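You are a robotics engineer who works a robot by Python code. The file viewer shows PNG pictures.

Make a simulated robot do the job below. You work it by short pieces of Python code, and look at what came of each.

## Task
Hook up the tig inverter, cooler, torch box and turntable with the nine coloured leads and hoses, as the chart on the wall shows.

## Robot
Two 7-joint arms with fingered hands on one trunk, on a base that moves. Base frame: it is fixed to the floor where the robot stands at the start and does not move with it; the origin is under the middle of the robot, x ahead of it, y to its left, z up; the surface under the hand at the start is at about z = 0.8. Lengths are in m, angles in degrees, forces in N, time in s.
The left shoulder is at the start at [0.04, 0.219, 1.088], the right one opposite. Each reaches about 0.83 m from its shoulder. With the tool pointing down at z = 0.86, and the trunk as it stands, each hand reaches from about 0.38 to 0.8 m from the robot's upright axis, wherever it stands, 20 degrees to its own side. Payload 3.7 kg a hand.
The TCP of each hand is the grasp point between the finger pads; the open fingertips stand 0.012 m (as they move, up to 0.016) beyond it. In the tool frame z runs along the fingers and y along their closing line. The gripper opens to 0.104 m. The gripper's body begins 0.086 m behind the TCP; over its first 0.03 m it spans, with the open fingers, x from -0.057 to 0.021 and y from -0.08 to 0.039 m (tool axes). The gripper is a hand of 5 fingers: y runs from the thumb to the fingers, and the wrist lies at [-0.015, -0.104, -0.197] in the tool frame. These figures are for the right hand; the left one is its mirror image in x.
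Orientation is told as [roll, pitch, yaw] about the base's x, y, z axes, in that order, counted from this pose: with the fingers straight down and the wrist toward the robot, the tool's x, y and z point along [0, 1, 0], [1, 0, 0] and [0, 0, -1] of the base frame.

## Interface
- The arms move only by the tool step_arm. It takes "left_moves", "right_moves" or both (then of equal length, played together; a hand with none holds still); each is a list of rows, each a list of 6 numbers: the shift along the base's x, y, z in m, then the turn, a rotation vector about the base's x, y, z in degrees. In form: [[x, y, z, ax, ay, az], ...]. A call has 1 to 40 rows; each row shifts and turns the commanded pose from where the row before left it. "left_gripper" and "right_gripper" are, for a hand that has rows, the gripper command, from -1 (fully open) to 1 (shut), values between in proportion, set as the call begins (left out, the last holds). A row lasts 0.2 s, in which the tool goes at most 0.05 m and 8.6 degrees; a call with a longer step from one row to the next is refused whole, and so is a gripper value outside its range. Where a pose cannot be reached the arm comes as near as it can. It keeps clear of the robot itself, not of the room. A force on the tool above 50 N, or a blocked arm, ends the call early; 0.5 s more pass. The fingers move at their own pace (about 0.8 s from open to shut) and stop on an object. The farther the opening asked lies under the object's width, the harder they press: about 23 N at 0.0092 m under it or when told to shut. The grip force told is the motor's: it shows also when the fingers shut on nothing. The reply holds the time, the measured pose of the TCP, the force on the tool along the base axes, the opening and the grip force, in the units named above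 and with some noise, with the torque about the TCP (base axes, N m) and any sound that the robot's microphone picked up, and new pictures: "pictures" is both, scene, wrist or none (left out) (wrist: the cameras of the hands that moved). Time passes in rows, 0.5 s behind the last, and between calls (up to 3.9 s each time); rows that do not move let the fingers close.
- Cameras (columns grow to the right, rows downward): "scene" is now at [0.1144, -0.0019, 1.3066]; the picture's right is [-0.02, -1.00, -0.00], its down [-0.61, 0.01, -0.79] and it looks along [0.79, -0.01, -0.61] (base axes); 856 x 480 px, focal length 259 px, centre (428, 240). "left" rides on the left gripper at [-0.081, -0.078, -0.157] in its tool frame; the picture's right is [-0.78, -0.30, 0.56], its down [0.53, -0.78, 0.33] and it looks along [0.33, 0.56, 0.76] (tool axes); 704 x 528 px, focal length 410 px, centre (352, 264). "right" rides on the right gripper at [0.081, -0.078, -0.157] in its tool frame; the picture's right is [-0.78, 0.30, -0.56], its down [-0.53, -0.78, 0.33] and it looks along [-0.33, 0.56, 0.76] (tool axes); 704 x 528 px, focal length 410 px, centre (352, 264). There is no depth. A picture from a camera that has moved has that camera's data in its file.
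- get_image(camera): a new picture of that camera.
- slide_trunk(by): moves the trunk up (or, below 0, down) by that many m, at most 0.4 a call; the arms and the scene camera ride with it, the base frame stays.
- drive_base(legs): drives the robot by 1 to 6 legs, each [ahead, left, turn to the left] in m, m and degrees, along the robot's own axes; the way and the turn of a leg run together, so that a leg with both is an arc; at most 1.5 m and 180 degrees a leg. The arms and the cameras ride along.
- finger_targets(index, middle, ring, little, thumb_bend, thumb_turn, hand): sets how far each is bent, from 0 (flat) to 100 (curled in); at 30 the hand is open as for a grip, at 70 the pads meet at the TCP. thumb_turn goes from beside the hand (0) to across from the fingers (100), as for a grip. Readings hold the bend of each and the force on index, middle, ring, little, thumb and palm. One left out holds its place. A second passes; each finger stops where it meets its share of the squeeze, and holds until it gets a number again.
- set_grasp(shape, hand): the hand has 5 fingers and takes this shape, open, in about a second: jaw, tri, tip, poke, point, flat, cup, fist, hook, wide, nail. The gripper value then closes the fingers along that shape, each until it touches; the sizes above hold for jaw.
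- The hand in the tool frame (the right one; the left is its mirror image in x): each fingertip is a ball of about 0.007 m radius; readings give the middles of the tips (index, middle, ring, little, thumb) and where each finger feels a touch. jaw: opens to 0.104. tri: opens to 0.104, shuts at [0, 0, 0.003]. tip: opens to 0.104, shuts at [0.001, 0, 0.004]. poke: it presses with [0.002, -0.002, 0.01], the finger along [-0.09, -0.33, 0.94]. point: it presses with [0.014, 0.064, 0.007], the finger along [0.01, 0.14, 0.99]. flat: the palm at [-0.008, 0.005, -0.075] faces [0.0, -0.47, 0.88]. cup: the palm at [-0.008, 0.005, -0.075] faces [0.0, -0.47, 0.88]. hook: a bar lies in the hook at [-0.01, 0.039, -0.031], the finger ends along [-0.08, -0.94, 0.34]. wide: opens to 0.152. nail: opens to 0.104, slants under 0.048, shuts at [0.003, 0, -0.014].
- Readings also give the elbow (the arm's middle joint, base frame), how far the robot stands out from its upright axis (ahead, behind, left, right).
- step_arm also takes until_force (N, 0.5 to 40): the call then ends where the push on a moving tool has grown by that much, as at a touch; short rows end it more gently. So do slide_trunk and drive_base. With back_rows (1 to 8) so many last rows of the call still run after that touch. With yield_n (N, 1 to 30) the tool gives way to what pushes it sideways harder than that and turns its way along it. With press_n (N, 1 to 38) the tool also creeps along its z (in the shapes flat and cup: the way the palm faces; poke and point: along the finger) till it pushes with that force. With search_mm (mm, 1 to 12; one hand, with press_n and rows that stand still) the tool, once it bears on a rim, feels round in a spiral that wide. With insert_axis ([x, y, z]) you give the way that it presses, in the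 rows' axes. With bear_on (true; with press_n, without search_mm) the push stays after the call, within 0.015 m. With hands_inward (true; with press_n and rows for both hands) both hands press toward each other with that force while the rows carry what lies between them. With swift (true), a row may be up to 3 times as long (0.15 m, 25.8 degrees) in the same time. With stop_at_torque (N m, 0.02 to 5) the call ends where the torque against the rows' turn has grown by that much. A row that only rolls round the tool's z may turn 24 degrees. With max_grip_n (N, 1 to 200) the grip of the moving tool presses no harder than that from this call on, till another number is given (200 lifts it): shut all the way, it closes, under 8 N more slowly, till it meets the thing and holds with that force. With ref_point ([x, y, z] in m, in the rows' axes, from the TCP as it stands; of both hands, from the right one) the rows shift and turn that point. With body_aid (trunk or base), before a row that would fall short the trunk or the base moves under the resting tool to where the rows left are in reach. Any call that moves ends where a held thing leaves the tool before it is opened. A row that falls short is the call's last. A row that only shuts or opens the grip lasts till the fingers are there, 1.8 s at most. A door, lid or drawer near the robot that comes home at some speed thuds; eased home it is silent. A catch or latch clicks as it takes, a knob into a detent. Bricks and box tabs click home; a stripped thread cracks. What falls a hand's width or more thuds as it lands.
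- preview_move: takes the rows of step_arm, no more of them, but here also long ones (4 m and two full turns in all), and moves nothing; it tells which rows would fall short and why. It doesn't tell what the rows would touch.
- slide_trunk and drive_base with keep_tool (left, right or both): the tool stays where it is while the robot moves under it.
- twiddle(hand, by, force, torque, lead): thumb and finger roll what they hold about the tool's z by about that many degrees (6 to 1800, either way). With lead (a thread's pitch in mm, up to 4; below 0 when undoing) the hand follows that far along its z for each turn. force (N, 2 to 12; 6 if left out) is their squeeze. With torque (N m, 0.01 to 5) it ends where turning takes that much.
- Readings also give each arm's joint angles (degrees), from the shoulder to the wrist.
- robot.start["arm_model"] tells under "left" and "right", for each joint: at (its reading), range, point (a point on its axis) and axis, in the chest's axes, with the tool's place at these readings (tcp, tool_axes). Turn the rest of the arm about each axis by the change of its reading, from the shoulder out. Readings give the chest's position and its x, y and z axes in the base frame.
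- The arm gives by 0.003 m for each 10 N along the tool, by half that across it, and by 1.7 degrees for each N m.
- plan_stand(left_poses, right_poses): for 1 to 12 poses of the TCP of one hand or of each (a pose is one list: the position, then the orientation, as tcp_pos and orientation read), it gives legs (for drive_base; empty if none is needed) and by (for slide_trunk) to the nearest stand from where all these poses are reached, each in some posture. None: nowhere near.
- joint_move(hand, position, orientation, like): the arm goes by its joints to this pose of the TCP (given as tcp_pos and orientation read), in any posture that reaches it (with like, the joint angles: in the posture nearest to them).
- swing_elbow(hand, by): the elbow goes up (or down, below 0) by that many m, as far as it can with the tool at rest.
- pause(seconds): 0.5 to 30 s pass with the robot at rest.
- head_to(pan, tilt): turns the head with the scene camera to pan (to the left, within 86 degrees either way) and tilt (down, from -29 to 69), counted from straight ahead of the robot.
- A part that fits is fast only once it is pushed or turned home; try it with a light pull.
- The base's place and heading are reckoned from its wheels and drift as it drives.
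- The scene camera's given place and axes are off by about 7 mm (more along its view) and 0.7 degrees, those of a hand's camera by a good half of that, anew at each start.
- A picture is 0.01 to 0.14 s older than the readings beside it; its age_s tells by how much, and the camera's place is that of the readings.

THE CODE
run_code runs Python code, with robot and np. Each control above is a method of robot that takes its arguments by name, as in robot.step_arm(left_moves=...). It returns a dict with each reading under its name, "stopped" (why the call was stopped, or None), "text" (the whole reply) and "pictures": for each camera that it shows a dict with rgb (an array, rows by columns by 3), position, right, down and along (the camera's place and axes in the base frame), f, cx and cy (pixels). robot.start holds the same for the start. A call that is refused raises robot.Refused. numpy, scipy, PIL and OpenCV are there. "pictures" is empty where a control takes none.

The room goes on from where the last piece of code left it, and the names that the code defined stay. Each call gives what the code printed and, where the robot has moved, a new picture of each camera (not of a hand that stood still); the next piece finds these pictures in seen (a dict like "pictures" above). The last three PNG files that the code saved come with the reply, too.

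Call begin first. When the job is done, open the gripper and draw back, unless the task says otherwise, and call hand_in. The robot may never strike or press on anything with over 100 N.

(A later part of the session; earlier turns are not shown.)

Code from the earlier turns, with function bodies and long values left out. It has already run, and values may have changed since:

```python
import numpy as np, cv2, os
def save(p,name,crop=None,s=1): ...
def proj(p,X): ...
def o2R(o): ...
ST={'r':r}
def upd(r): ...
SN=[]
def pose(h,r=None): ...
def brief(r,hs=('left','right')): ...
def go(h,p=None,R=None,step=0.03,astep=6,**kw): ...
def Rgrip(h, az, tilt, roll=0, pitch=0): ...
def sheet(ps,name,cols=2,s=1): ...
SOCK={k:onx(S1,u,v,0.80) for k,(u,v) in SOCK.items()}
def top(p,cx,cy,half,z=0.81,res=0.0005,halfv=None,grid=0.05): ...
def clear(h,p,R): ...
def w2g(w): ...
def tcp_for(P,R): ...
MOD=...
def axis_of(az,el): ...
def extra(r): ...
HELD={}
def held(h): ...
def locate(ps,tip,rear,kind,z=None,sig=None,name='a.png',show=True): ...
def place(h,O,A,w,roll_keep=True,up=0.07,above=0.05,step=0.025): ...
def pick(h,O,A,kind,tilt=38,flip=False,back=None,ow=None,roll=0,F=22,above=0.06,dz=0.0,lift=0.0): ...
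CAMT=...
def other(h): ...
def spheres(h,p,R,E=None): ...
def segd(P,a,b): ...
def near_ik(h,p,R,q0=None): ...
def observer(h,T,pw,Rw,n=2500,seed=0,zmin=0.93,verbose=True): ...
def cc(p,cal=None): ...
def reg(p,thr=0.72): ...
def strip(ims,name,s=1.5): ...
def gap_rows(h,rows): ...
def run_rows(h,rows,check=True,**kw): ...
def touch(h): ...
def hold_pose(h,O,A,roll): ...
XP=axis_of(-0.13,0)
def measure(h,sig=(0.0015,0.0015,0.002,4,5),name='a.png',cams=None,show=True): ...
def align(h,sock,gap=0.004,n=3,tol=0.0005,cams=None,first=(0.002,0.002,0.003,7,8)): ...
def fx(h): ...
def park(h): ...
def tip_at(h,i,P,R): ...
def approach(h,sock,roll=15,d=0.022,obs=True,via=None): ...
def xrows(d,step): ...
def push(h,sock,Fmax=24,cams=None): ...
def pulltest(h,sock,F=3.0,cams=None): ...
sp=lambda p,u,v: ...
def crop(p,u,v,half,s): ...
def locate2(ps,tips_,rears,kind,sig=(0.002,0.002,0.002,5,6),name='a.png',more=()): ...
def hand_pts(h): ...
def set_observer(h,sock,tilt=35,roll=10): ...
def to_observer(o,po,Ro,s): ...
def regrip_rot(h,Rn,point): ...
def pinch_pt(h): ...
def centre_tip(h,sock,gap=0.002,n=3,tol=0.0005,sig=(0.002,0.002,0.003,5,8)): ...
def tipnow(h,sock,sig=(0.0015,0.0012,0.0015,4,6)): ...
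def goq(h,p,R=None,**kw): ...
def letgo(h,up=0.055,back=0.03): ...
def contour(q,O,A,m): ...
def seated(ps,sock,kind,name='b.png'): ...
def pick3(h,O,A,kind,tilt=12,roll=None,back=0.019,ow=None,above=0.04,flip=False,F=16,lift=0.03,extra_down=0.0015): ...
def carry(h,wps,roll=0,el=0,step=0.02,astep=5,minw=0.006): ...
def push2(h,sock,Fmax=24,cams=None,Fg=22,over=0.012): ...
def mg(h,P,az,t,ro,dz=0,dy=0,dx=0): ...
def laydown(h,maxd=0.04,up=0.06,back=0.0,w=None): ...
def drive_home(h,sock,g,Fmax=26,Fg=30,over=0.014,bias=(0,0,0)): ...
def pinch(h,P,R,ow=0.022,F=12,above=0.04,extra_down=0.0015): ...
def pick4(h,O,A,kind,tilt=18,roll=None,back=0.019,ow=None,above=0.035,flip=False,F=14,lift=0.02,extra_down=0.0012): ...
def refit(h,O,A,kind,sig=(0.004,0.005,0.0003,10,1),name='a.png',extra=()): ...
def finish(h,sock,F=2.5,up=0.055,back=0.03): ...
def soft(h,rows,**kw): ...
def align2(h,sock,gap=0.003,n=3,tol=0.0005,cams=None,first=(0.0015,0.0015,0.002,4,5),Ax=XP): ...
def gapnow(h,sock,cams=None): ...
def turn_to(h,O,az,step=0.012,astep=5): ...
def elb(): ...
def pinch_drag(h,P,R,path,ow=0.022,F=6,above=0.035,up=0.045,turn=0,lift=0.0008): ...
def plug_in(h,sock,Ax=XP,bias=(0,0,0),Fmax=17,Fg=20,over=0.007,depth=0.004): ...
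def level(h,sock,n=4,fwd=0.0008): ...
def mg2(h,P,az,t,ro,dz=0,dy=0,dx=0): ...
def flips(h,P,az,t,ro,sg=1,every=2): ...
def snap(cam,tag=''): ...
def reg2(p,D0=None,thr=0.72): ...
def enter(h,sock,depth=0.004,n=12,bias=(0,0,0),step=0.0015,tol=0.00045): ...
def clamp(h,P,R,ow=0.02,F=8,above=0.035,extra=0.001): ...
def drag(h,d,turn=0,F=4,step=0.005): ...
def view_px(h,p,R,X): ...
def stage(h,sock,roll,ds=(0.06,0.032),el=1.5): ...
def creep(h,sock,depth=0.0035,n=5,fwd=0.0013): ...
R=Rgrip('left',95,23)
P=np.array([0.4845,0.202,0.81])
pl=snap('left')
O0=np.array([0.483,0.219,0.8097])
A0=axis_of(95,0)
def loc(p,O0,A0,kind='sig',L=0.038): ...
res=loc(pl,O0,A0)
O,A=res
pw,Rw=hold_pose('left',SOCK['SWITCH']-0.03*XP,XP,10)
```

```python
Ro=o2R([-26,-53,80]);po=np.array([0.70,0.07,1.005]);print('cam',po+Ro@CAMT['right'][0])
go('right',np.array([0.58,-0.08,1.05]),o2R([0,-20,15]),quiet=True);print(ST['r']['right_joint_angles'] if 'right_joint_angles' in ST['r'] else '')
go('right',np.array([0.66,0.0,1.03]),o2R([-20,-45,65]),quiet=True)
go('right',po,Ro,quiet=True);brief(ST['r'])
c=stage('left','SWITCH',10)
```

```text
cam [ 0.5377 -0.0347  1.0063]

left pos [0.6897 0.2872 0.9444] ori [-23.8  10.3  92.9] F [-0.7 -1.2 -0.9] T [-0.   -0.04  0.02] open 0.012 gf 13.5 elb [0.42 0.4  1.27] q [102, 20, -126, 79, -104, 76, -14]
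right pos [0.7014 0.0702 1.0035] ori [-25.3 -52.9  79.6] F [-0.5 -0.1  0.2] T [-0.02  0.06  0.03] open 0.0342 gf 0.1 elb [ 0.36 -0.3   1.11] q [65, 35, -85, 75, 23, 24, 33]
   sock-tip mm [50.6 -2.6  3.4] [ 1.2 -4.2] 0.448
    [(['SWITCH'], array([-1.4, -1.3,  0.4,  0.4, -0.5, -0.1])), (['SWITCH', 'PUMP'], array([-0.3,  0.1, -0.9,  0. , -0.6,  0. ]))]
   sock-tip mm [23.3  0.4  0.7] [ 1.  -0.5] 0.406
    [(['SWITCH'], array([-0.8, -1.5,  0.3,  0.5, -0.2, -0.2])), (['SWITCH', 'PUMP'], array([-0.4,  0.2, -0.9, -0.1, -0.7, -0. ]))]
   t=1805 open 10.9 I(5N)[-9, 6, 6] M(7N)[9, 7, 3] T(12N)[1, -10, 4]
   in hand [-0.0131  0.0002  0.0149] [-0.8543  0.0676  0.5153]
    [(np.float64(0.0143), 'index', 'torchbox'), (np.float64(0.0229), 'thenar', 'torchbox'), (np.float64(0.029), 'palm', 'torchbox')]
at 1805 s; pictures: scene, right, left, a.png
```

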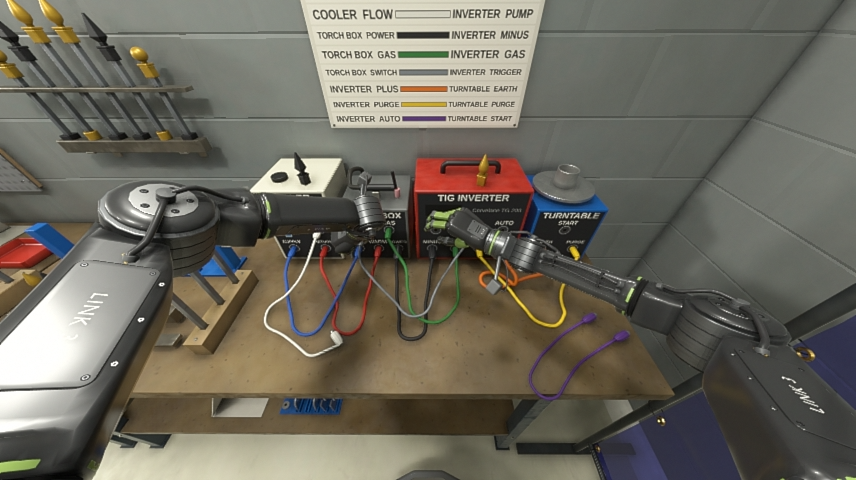

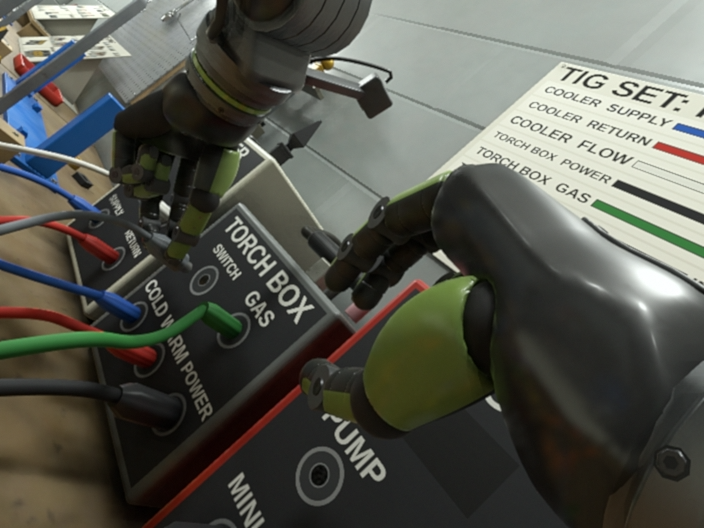

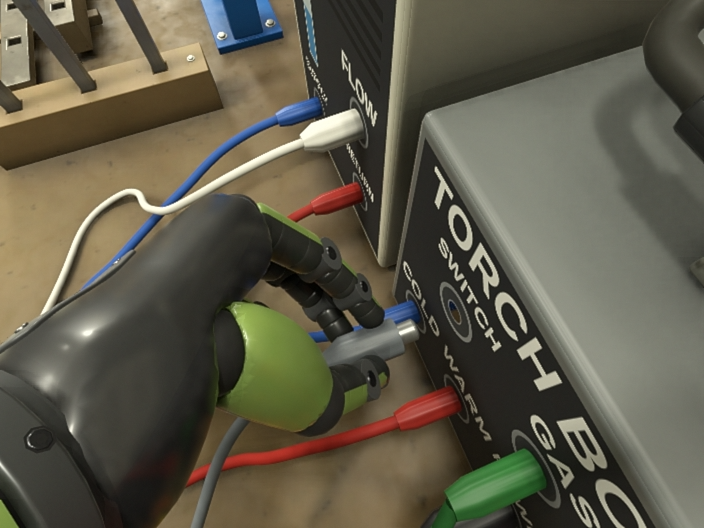

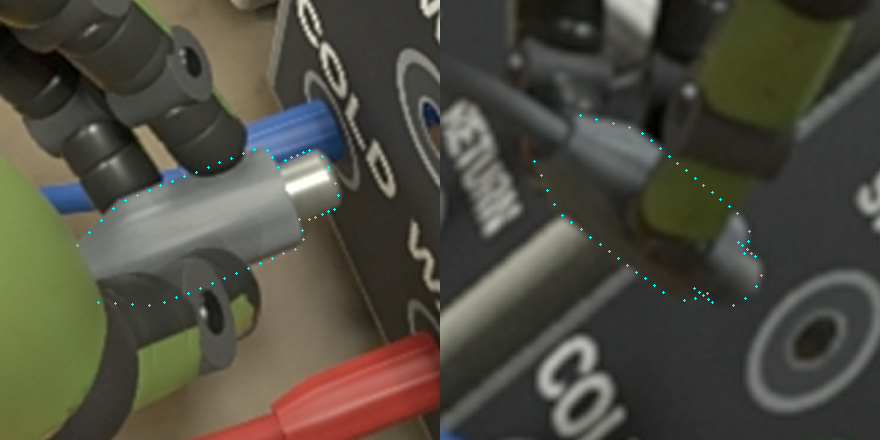

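```python
ok=plug_in('left','SWITCH',Ax=axis_of(0,0.5),depth=0.003,Fmax=16);print(ok)
```

```text
tip err mm [19.3  0.4  0.7] az,el [ 0.9 -0.4] score 0.409
   tip err mm [0.5 2.7 0.8] az,el [-3.4 -0.2] score 0.378
   tip err mm [-0.3 -2.7  0. ] az,el [1.3 0.7] score 0.352
   tip [ 3.6 -2.8  0.1] [1.  0.9] F [-0.2  0.1 -0.5] 0.39 [0, 1]
   tip [ 2.1  0.5 -0.1] [1.8 1.7] F [ 0.1 -0.6 -0.1] 0.353 [0, 1]
   tip [ 0.7 -0.5 -0.7] [1.6 2.7] F [-1.3 -0.5  0.5] 0.353 [0, 1]
   tip [ 0.7 -0.6 -0.7] [1.6 2.9] F [-1.3 -0.6  0. ] 0.354 [0, 1]
   tip [ 0.3 -1.  -0.7] [2.5 2.9] F [-1.6  1.1  0.5] 0.36 [0, 1]
   tip [ 1.  -0.5 -0.7] [3.  3.9] F [0.8 0.8 0. ] 0.361 [0, 1]
   tip [ 1.  -0.7 -1.1] [3.8 5.8] F [-0.6  1.2  1.1] 0.353 [0, 1]
   tip [ 0.2 -0.1 -0.7] [4.9 5.9] F [0.5 1.5 0.9] 0.362 [0, 1]
   tip [ 0.3 -0.2 -0.9] [5.1 7.1] F [-0.6  1.9  2.3] 0.366 [0, 1]
   tip [ 0.   0.1 -0.8] [5.2 7.8] F [-0.5  2.1  3.1] 0.373 [0, 1]
   tip [ 0.2  0.  -0.5] [4.4 8.1] F [-1.8  2.   2.7] 0.361 [0, 1]
   tip [ 0.3  0.1 -0.5] [4.2 8.4] F [-2.5  2.8  3.1] 0.367 [0, 1]
NOT ENTERED
False
at 1814 s; pictures: scene, left, b.png, a.png
```

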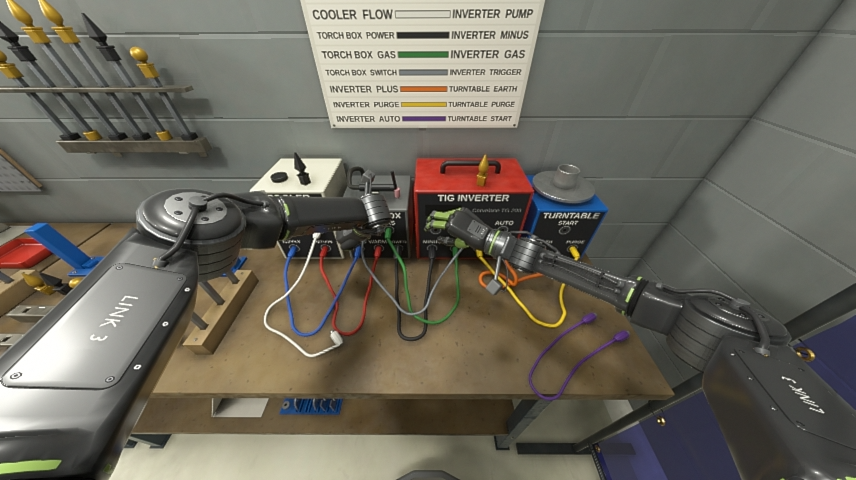

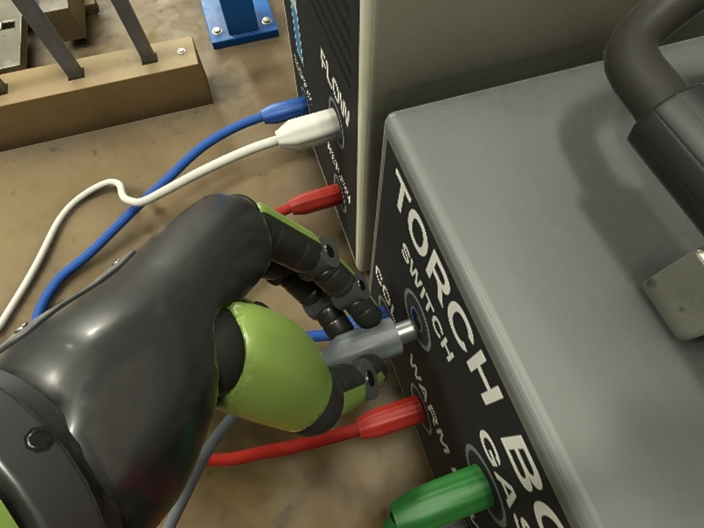

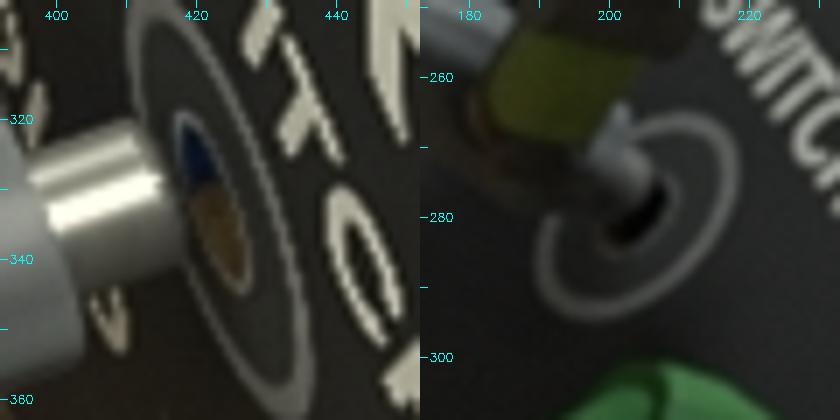

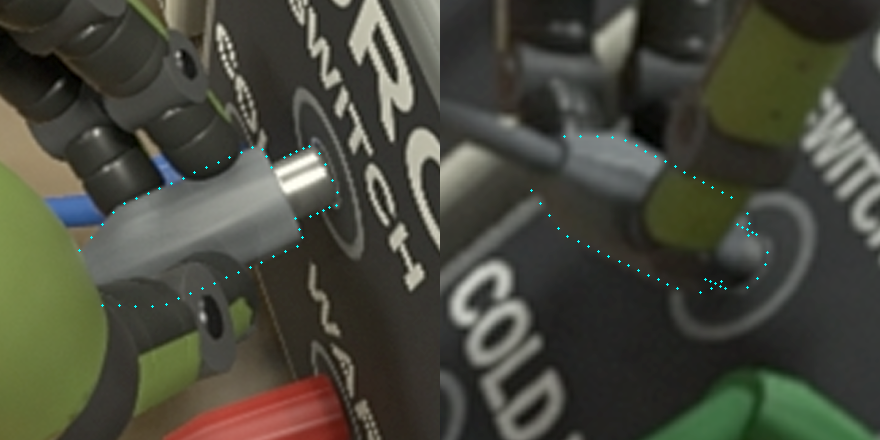

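```python
touch('left')
g=level('left','SWITCH',n=3,fwd=0.0003);print(g);touch('left')
```

```text
   t=1814 open 12.0 I(5N)[-7, 6, 6] M(8N)[10, 7, 3] T(13N)[0, -9, 3]
   gap [12.7  3.   3.3] [2.5 6.6] grip off [0.  3.7 5.3] F [-0.5  0.2 -0.8] 0.37
   gap [12.8  0.9  2. ] [2.2 4. ] grip off [0.  1.6 3.2] F [ 0.5 -0.2  0.2] 0.367
   gap [11.7  0.  -1. ] [3.3 4.2] grip off [0.  1.  0.3] F [ 0.1 -0.3 -0.2] 0.363
   gap [ 9.7 -0.9 -0.1] [ 3.1 -0.1] grip off [ 0.   0.  -0.1] F [ 0.5 -0.2  0.8] 0.336
0.009709060160333238
   t=1816 open 12.0 I(5N)[-6, 6, 6] M(8N)[9, 8, 4] T(13N)[1, -9, 3]
at 1816 s; pictures: scene, left, a.png
```

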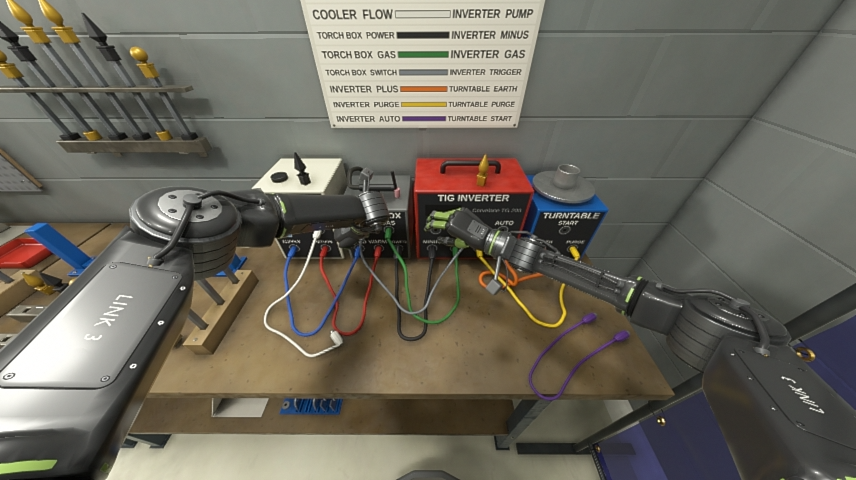

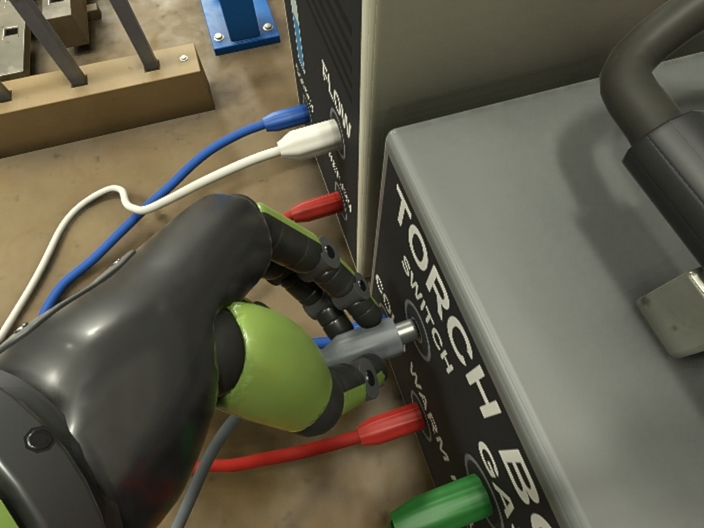

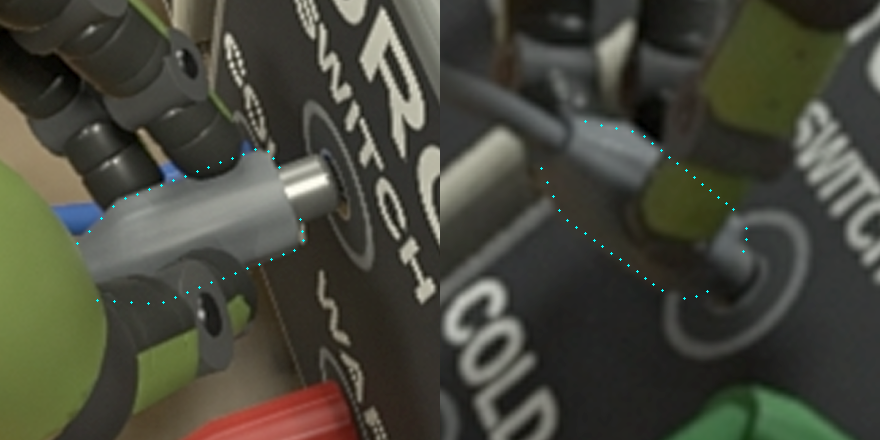

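```python
g=creep('left','SWITCH',depth=0.003,n=5,fwd=0.0013);touch('left')
ps=HELD['left']['ps'];print([(p['rings'],(SN[p['id']]['D']*1000).round(1)) for p in ps])
sheet([crop(p,*np.ravel(proj(p,SOCK['SWITCH']))[:2],30,8) for p in ps],'b.png',2)
```

```text
gap [ 9.7 -1.   0.1] [ 3.4 -0.4] grip off [ 0.   0.  -0.1] F [ 0.5 -0.2  0.8] 0.357
   gap [ 9.9 -0.7  0.3] [2.4 0.1] grip off [0.  0.1 0.3] F [-1.5 -0.7  0.6] 0.357
   gap [ 9.9 -0.6 -0.2] [1.  1.6] grip off [ 0.  -0.3  0.3] F [-0.8 -1.1  0.3] 0.361
   gap [ 7.5 -0.9 -0.5] [1. 1.] grip off [ 0.  -0.6 -0.2] F [-2.3 -0.7  0.1] 0.347
   gap [ 7.1 -0.7 -0.9] [2.2 2.3] grip off [ 0.  -0.  -0.1] F [-4.1 -0.4 -0.4] 0.346
   gap [ 7.2  0.5 -0.9] [1.9 2.5] grip off [ 0.   1.1 -0.1] F [-4.  -0.4  0.6] 0.349
   t=1819 open 10.9 I(5N)[-7, 6, 6] M(8N)[9, 8, 3] T(13N)[1, -9, 4]
[([], array([-0.7, -1.5,  0.3,  0.5, -0.2, -0.2])), (['PUMP'], array([-0.3,  0.1, -0.9, -0. , -0.7, -0.1]))]
at 1819 s; pictures: scene, left, a.png, b.png
```

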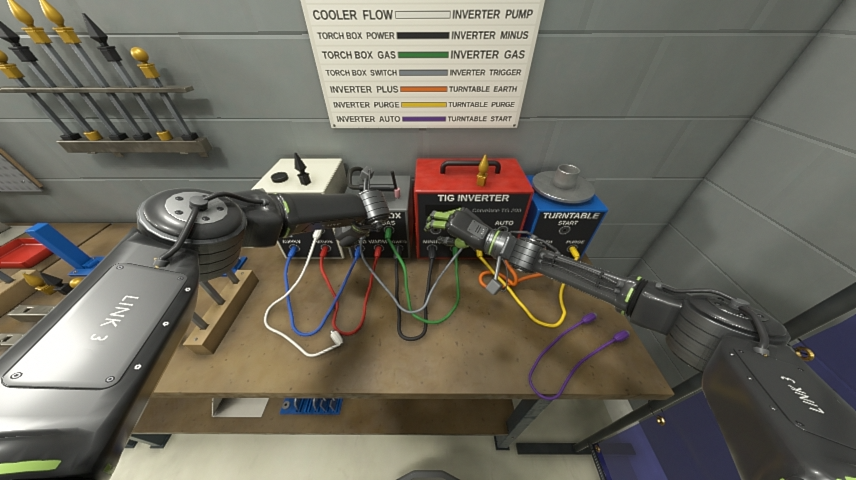

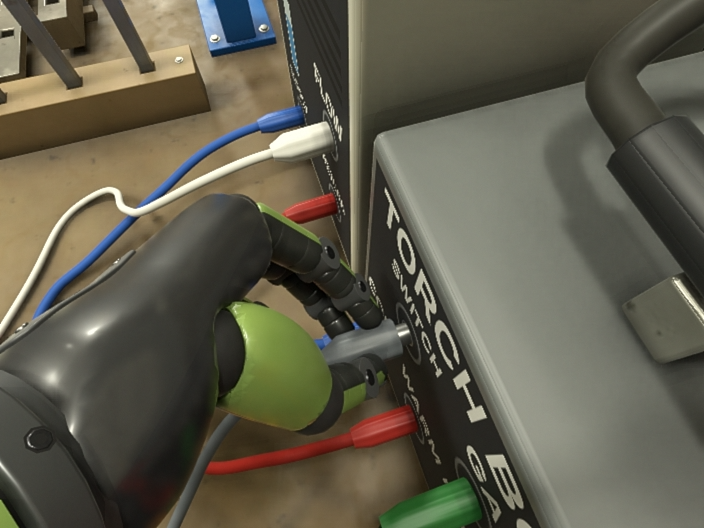

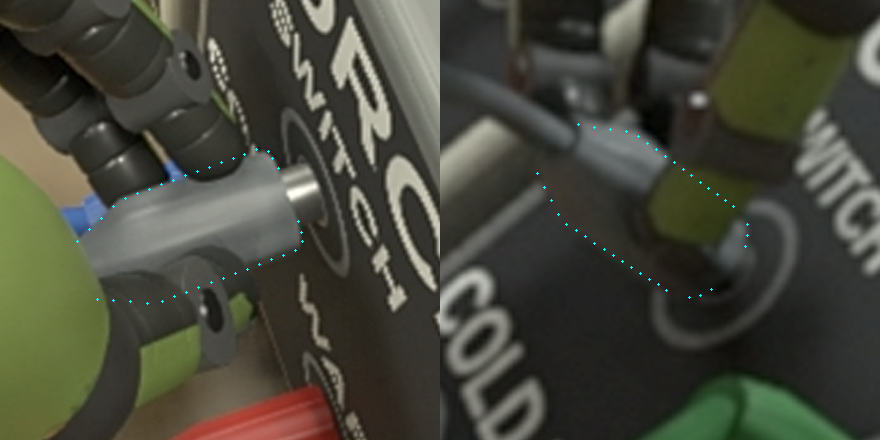

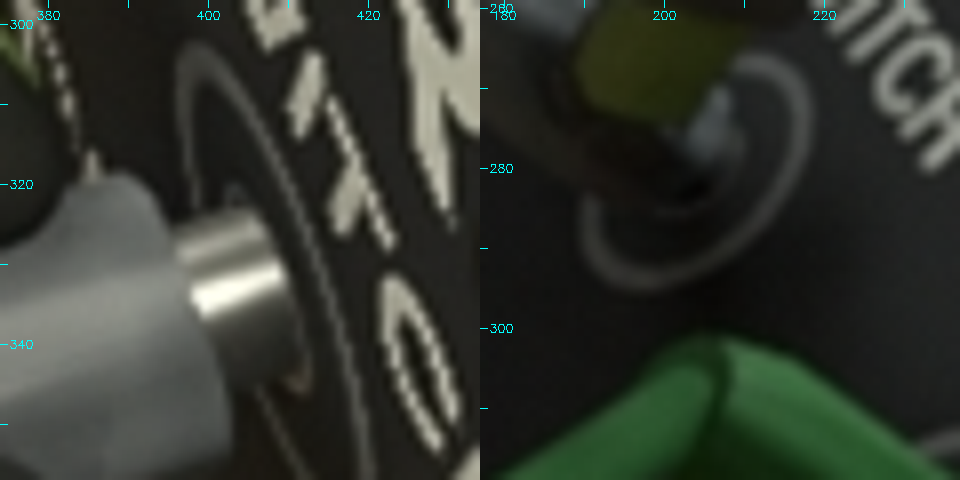

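```python
ok=drive_home('left','SWITCH',0.0072,Fmax=17,Fg=20,over=0.007)
if ok: finish('left','SWITCH')
```

```text
+4.5 F [-9.3 -0.3  1.6]   t=1820 open 10.9 I(7N)[-8, 7, 6] M(11N)[9, 8, 3] T(18N)[2, -10, 4]
  >> heard: snap
   +7.5 F [-8.1  0.8  1. ]   t=1821 open 10.9 I(8N)[-8, 6, 5] M(12N)[8, 8, 3] T(19N)[2, -10, 4]
   face gap mm [ 1.7  0.1 -0.2] [ 2.6 -0.2] score 0.34
   snap True
   pull [ 3.5 -0.7 -1.9]
   SWITCH seated: gap mm [ 1.1 -0.1 -0.2] [ 1.3 -1. ] 0.518
at 1829 s; pictures: scene, left, a.png, b.png
```

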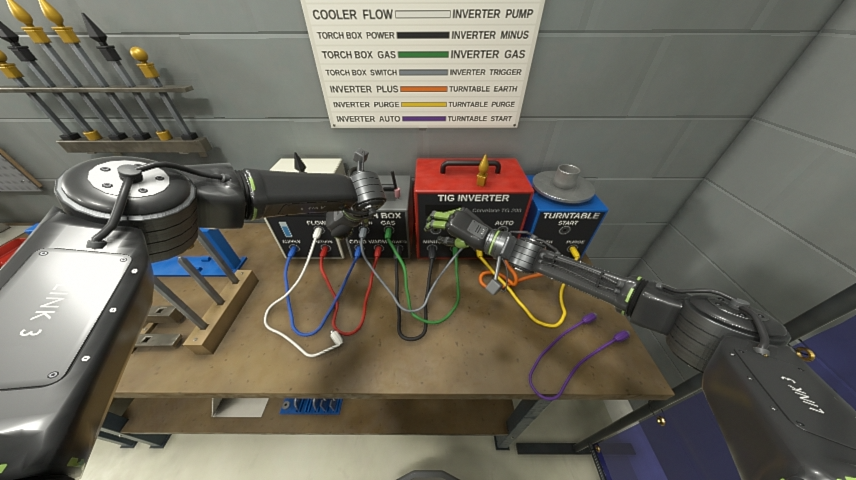

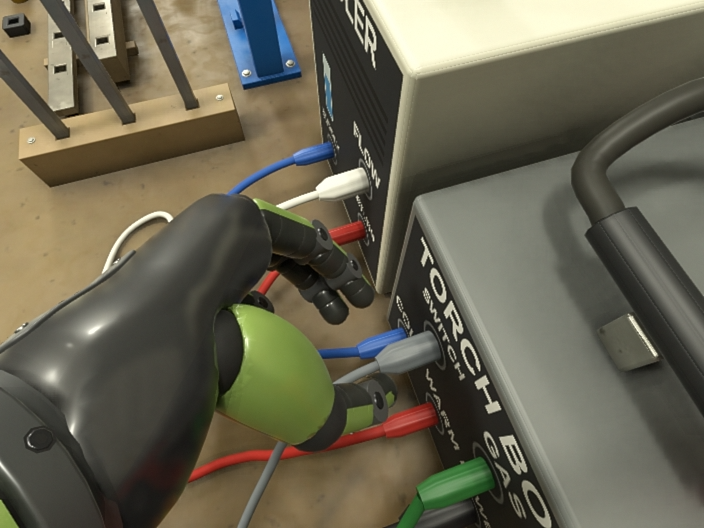

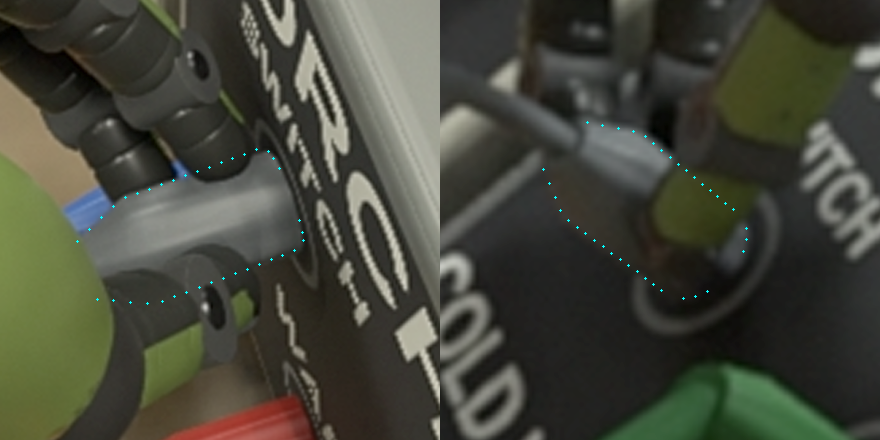

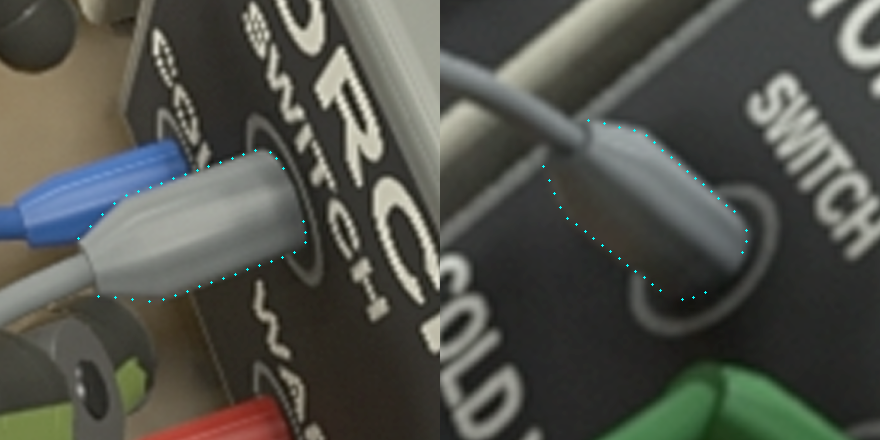

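```python
p,R=pose('left');go('left',p+[-0.08,0.06,0.04],R,quiet=True)
def both(h,P,az,t,ro,dz=0):
    return (mg(h,np.array(P,float),az,t,ro,dz=dz),mg2(h,np.array(P,float),az,t,ro,dz=dz))
for dz in (0,-0.06):
    print('dz',dz)
    print(' white now',[both('right',(0.527,0.322,0.81),37,t,ro,dz) for t,ro in ((23,-7),(23,5))])
    print(' white relay',[(az,both('right',(0.48,0.17,0.81),az,23,-7,dz)) for az in (0,20,40,60)])
    print(' PUMP',[(ro,both('right',SOCK['PUMP']-[0.016,0,0],0,29,ro,dz)) for ro in (10,20,25,30,35)])
    print(' AUTO',[(ro,both('right',SOCK['AUTO']-[0.016,0,0],0,29,ro,dz)) for ro in (0,10,20)])
    print(' START',[(ro,both('right',SOCK['START']-[0.016,0,0],0,29,ro,dz)) for ro in (-10,0,10,20)])
    print(' purple',[both('right',P,-60,23,-7,dz) for P in ((0.58,-0.345,0.81),(0.526,-0.405,0.81))])
```

```text
dz 0
 white now [(-25, (-25, -25)), (-10, (-10, -10))]
 white relay [(0, (-3, (-3, -2))), (20, (0, (0, 4))), (40, (7, (7, 10))), (60, (18, (18, 11)))]
 PUMP [(10, (-99, 'x')), (20, (11, (11, 11))), (25, (16, (16, 16))), (30, (20, (20, 20))), (35, (23, (23, 24)))]
 AUTO [(0, (27, (27, 33))), (10, (30, (30, 39))), (20, (32, (32, 43)))]
 START [(-10, (37, (37, 30))), (0, (41, (41, 34))), (10, (45, (45, 39))), (20, (45, (45, 45)))]
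 purple [(17, (17, 20)), (19, (19, 21))]
dz -0.06
 white now [(-15, (-15, -15)), (-7, (-7, -7))]
 white relay [(0, (-2, (-2, -2))), (20, (-1, (-1, 3))), (40, (2, (2, 9))), (60, (13, (13, 16)))]
 PUMP [(10, (-99, 'x')), (20, (14, (14, 14))), (25, (18, (18, 18))), (30, (22, (22, 22))), (35, (24, (24, 25)))]
 AUTO [(0, (26, (26, 32))), (10, (28, (28, 35))), (20, (30, (30, 38)))]
 START [(-10, (37, (37, 30))), (0, (39, (39, 37))), (10, (44, (44, 42))), (20, (46, (46, 46)))]
 purple [(13, (13, 16)), (9, (9, 16))]
at 1830 s; pictures: scene, left
```

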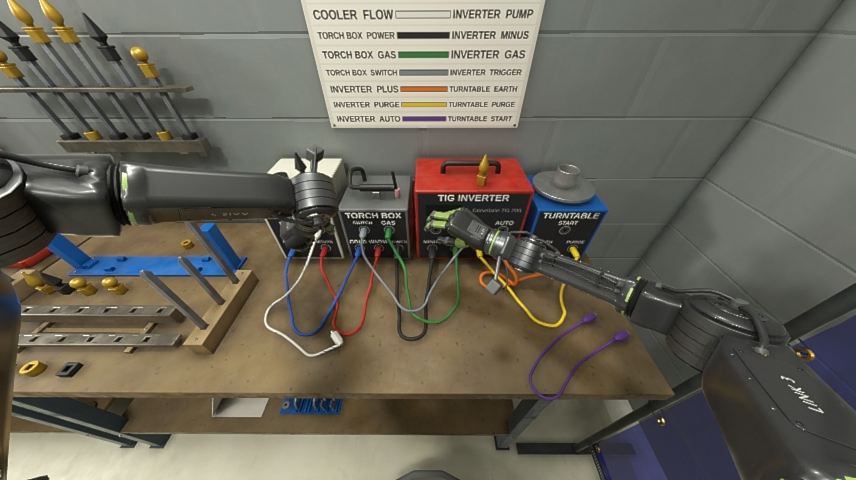

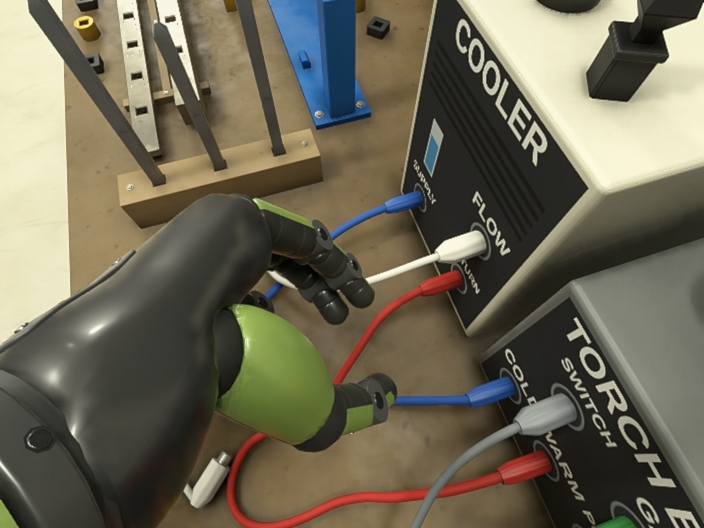

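```python
Ft=SOCK['FLOW']-0.038*XP
for P in ((0.47,0.12),(0.47,0.16),(0.49,0.19),(0.53,0.21),(0.45,0.12)):
    P3=np.array([P[0],P[1],0.81])
    print(P,'dist %.2f'%np.linalg.norm(P3-Ft))
    print('   right',[(az,mg2('right',P3,az,23,-7)[1],mg2('right',P3,az,23,3)[1]) for az in (-30,-15,0,20,40,60,80)])
    print('   left ',[(az,mg2('left',P3,az,23,-7)[1]) for az in (-30,-15,0,20,40,60,80)])
print(mg2('left',np.array([0.527,0.322,0.81]),37,23,-7))
```

```text
(0.47, 0.12) dist 0.43
   right [(-30, -1, 6), (-15, 0, 8), (0, 4, 9), (20, 8, 13), (40, 13, 20), (60, 10, 14), (80, 0, 3)]
   left  [(-30, 12), (-15, 11), (0, 8), (20, 7), (40, 6), (60, 5), (80, 4)]
(0.47, 0.16) dist 0.41
   right [(-30, -13, 0), (-15, -4, 2), (0, 0, 5), (20, 3, 11), (40, 10, 17), (60, 12, 17), (80, 3, 9)]
   left  [(-30, 13), (-15, 11), (0, 13), (20, 11), (40, 10), (60, 10), (80, 11)]
(0.49, 0.19) dist 0.37
Traceback (most recent call last):
  File "code223", line 5, in <module>
    print('   right',[(az,mg2('right',P3,az,23,-7)[1],mg2('right',P3,az,23,3)[1]) for az in (-30,-15,0,20,40,60,80)])
                          ~~~~~~~~~~~~~~~~~~~~~~~~^^^
IndexError: string index out of range
at 1830 s; pictures: none, as the robot has not moved
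```

```python
def m2(*a,**k):
    r=mg2(*a,**k);return (-99,-99) if r=='x' else r
for dz in (0,-0.06,-0.12):
    print(dz,[(ro,m2('left',SOCK['PUMP']-[0.016,0,0],0,29,ro,dz=dz)) for ro in (25,30,35,40,45)])
for P in ((0.49,0.19),(0.53,0.205)):
    P3=np.array([P[0],P[1],0.81])
    print(P,'dist %.2f'%np.linalg.norm(P3-Ft))
    print('   right',[(az,m2('right',P3,az,23,-7)) for az in (40,50,60,70,80)])
    print('   left ',[(az,m2('left',P3,az,23,-7)[1]) for az in (40,50,60,70,80)])
print(mg2('left',np.array([0.527,0.322,0.81]),37,23,-7))
```

```text
0 [(25, (-99, -99)), (30, (6, 6)), (35, (13, 13)), (40, (17, 17)), (45, (20, 21))]
-0.06 [(25, (2, 2)), (30, (10, 10)), (35, (15, 15)), (40, (19, 19)), (45, (21, 23))]
-0.12 [(25, (2, 2)), (30, (10, 10)), (35, (15, 15)), (40, (19, 19)), (45, (21, 23))]
(0.49, 0.19) dist 0.37
   right [(40, (9, 9)), (50, (13, 11)), (60, (20, 12)), (70, (28, 11)), (80, (34, 5))]
   left  [(40, 13), (50, 13), (60, 12), (70, 11), (80, 10)]
(0.53, 0.205) dist 0.34
   right [(40, (11, 7)), (50, (16, 11)), (60, (22, 12)), (70, (26, 12)), (80, (31, 7))]
   left  [(40, 12), (50, 12), (60, 11), (70, 9), (80, -99)]
(15, 15)
at 1830 s; pictures: none, as the robot has not moved
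```

```python
go('right',np.array([0.62,-0.06,1.04]),o2R([-20,-45,65]),quiet=True)
R=Rgrip('left',37,23);P=np.array([0.527,0.322,0.81])
go('left',tcp_for(P+[-0.03,-0.025,0.075],R),R,g=w2g(0.026),quiet=True);brief(ST['r'])
pl=snap('left');res=loc(pl,np.array([0.5365,0.331,0.8097]),axis_of(37,0))
save(top(pl,0.53,0.33,0.1,res=0.00025),'b.png')
```

```text
left pos [0.496  0.296  0.8896] ori [-23.    0.3 126.9] F [ 0.8  0.9 -1. ] T [ 0.03  0.01 -0.02] open 0.0257 gf 0.1 elb [0.42 0.4  1.22] q [91, 20, -122, 100, -95, 102, 35]
right pos [ 0.6183 -0.0611  1.0412] ori [-20.4 -45.   65.2] F [-0.5  0.5  0.3] T [ 0.    0.   -0.03] open 0.0342 gf 0.1 elb [ 0.26 -0.41  1.16] q [65, 65, -82, 108, 26, 7, 35]
plug [0.5332 0.3272 0.8097] [37.9  0.2] score 0.575
at 1835 s; pictures: scene, right, left, a.png, b.png
```

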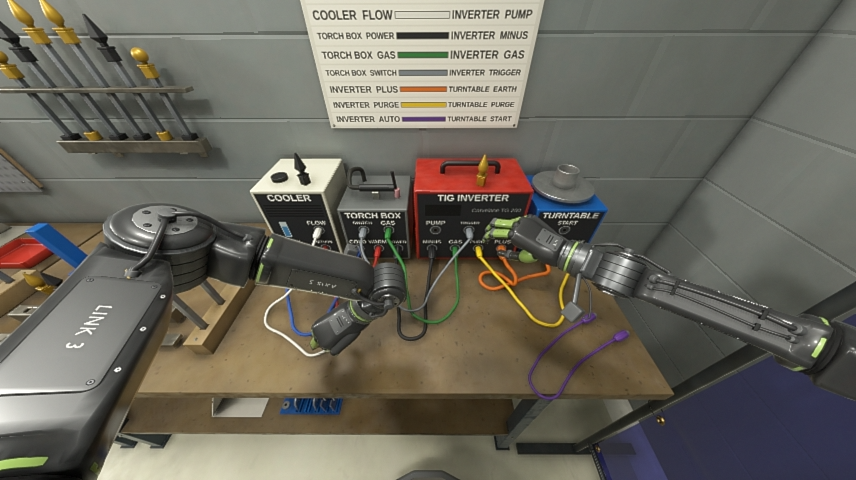

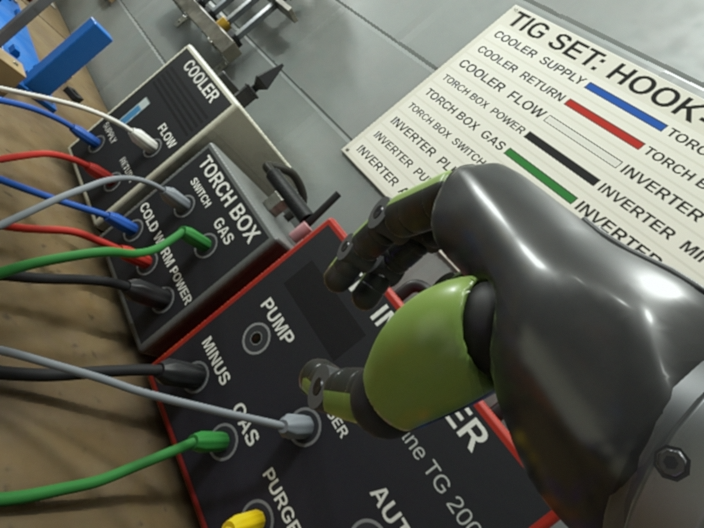

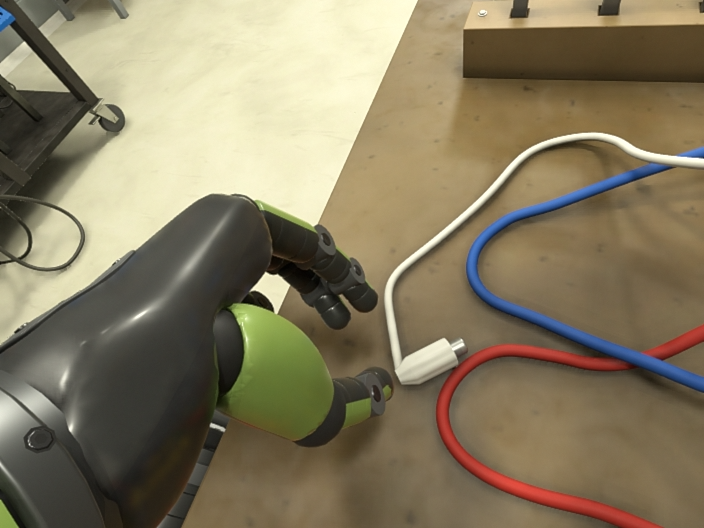

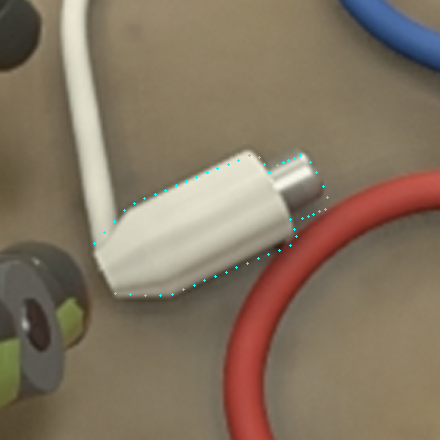

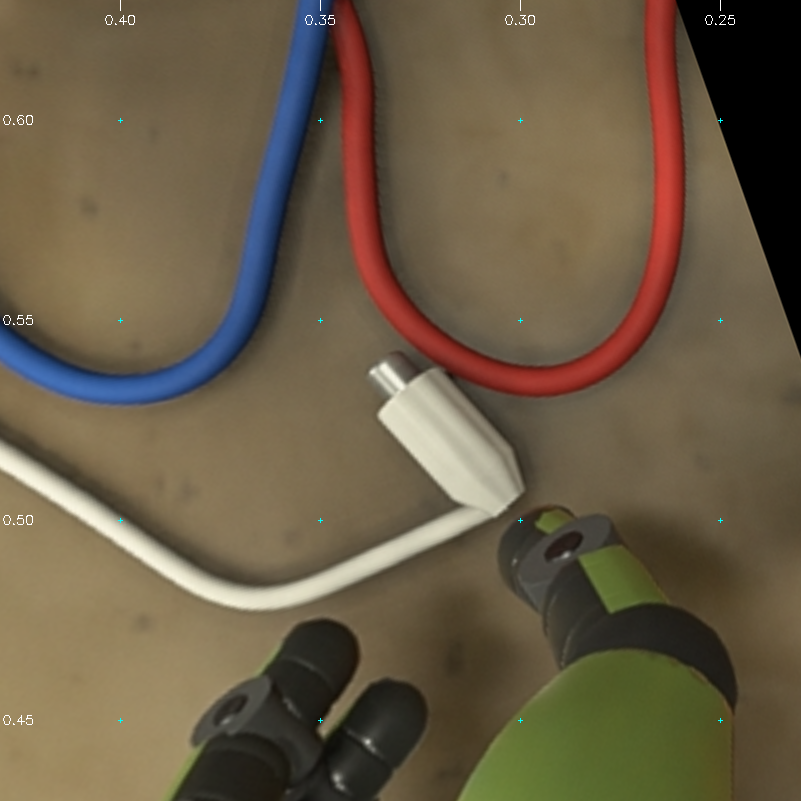

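```python
print([m2('left',np.array([x,y,0.8075]),az,0,0) for x,y,az in ((0.489,0.336,115),(0.468,0.32,120),(0.456,0.25,135),(0.454,0.192,146))])
upd(robot.set_grasp(shape='tip',hand='left'))
R=Rgrip('left',115,0)
go('left',np.array([0.485,0.335,0.88]),R,g=w2g(0.02),quiet=True);brief(ST['r'])
pl=snap('left');save(top(pl,0.51,0.33,0.1,z=0.803,res=0.00025),'b.png')
```

```text
[(30, 30), (36, 36), (43, 43), (50, 50)]
left pos [0.4848 0.3356 0.8799] ori [   0.    -0.3 -155.1] F [-0.7  0.7 -0.8] T [-0.01 -0.01  0.01] open 0.0191 gf 0.0 elb [0.35 0.52 1.18] q [82, 44, -104, 80, -60, 89, 56]
right pos [ 0.6166 -0.0611  1.0402] ori [-20.4 -45.   65.2] F [-0.6 -0.1  0.1] T [-0.02 -0.01 -0.03] open 0.0342 gf 0.0 elb [ 0.26 -0.41  1.16] q [65, 65, -82, 108, 26, 7, 35]
at 1840 s; pictures: scene, left, b.png
```

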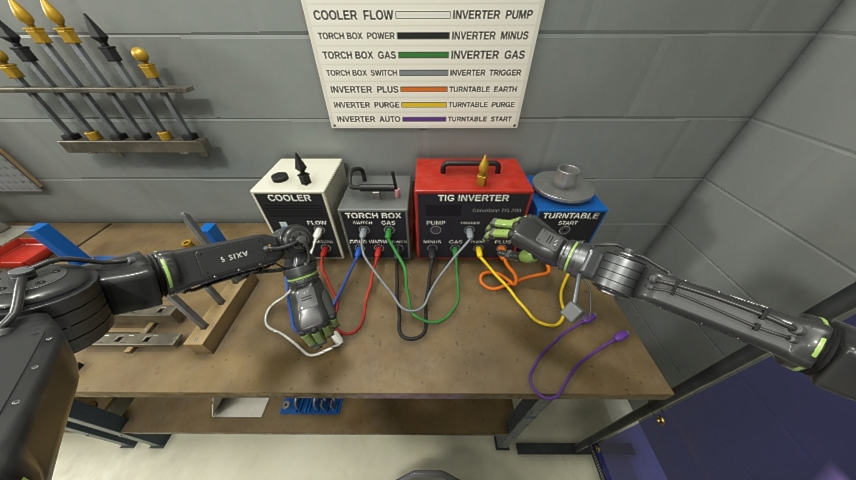

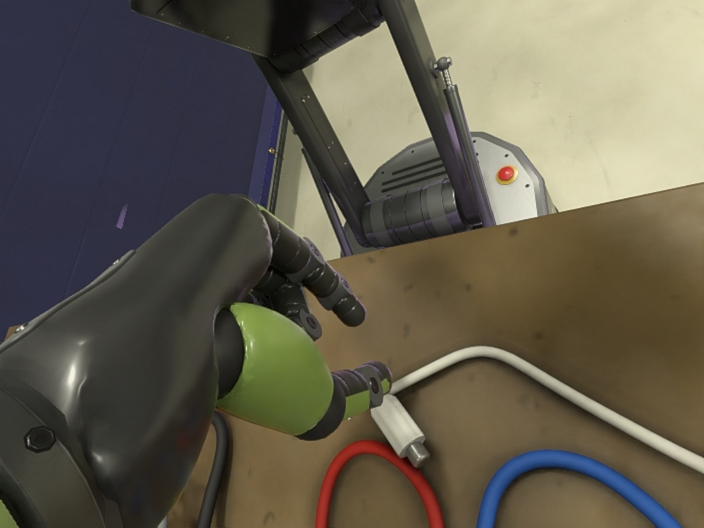

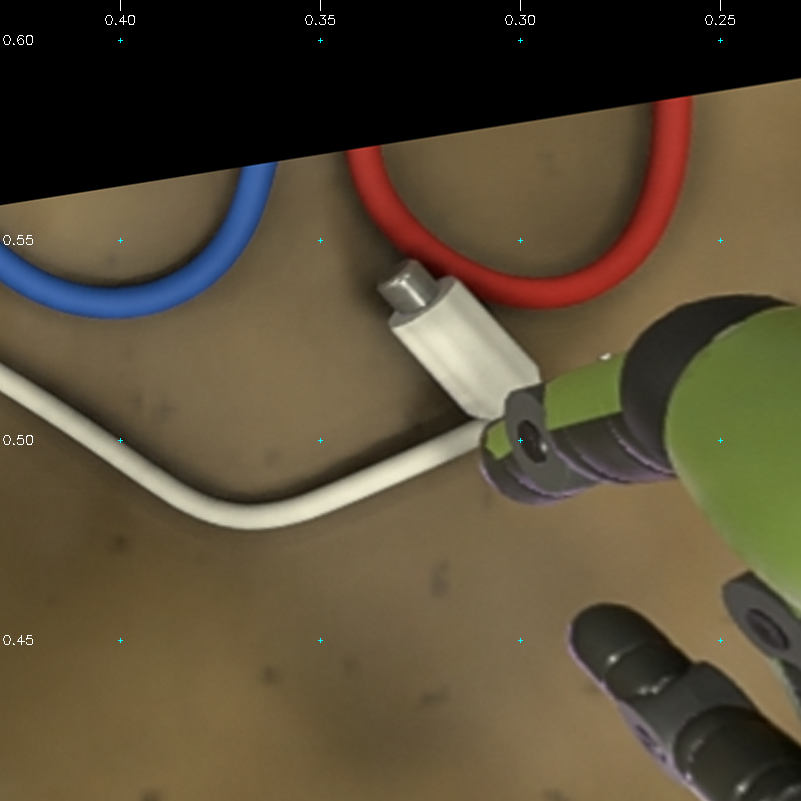

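```python
R=Rgrip('left',113,0)
clamp('left',(0.4895,0.339),R,ow=0.018,F=8)
r=drag('left',(-0.006,-0.002,0.003),F=4)
r=drag('left',(-0.018,-0.015),turn=5,F=4)
save(snap('left'),'a.png')
r=drag('left',(-0.008,-0.06),turn=12,F=4)
save(snap('left'),'b.png')
```

```text
down [-2.1 -1.2  0.3] [0.5 1.2 1.8][-1.3 -1.3  3.9]   t=1847 open 0.2 I(1N)[-4, 12, 14] T(2N)[-3, -13, 13]
   at [0.482 0.337 0.815] F [0.3 0.6 0.2] None   t=1848 open 0.2 
   at [0.464 0.321 0.813] F [-0.   0.7 -0.1] None   t=1849 open 0.2 
   at [0.456 0.261 0.814] F [-0.5  0.9  0.3] None   t=1852 open 0.2
at 1852 s; pictures: scene, left, a.png, b.png
```

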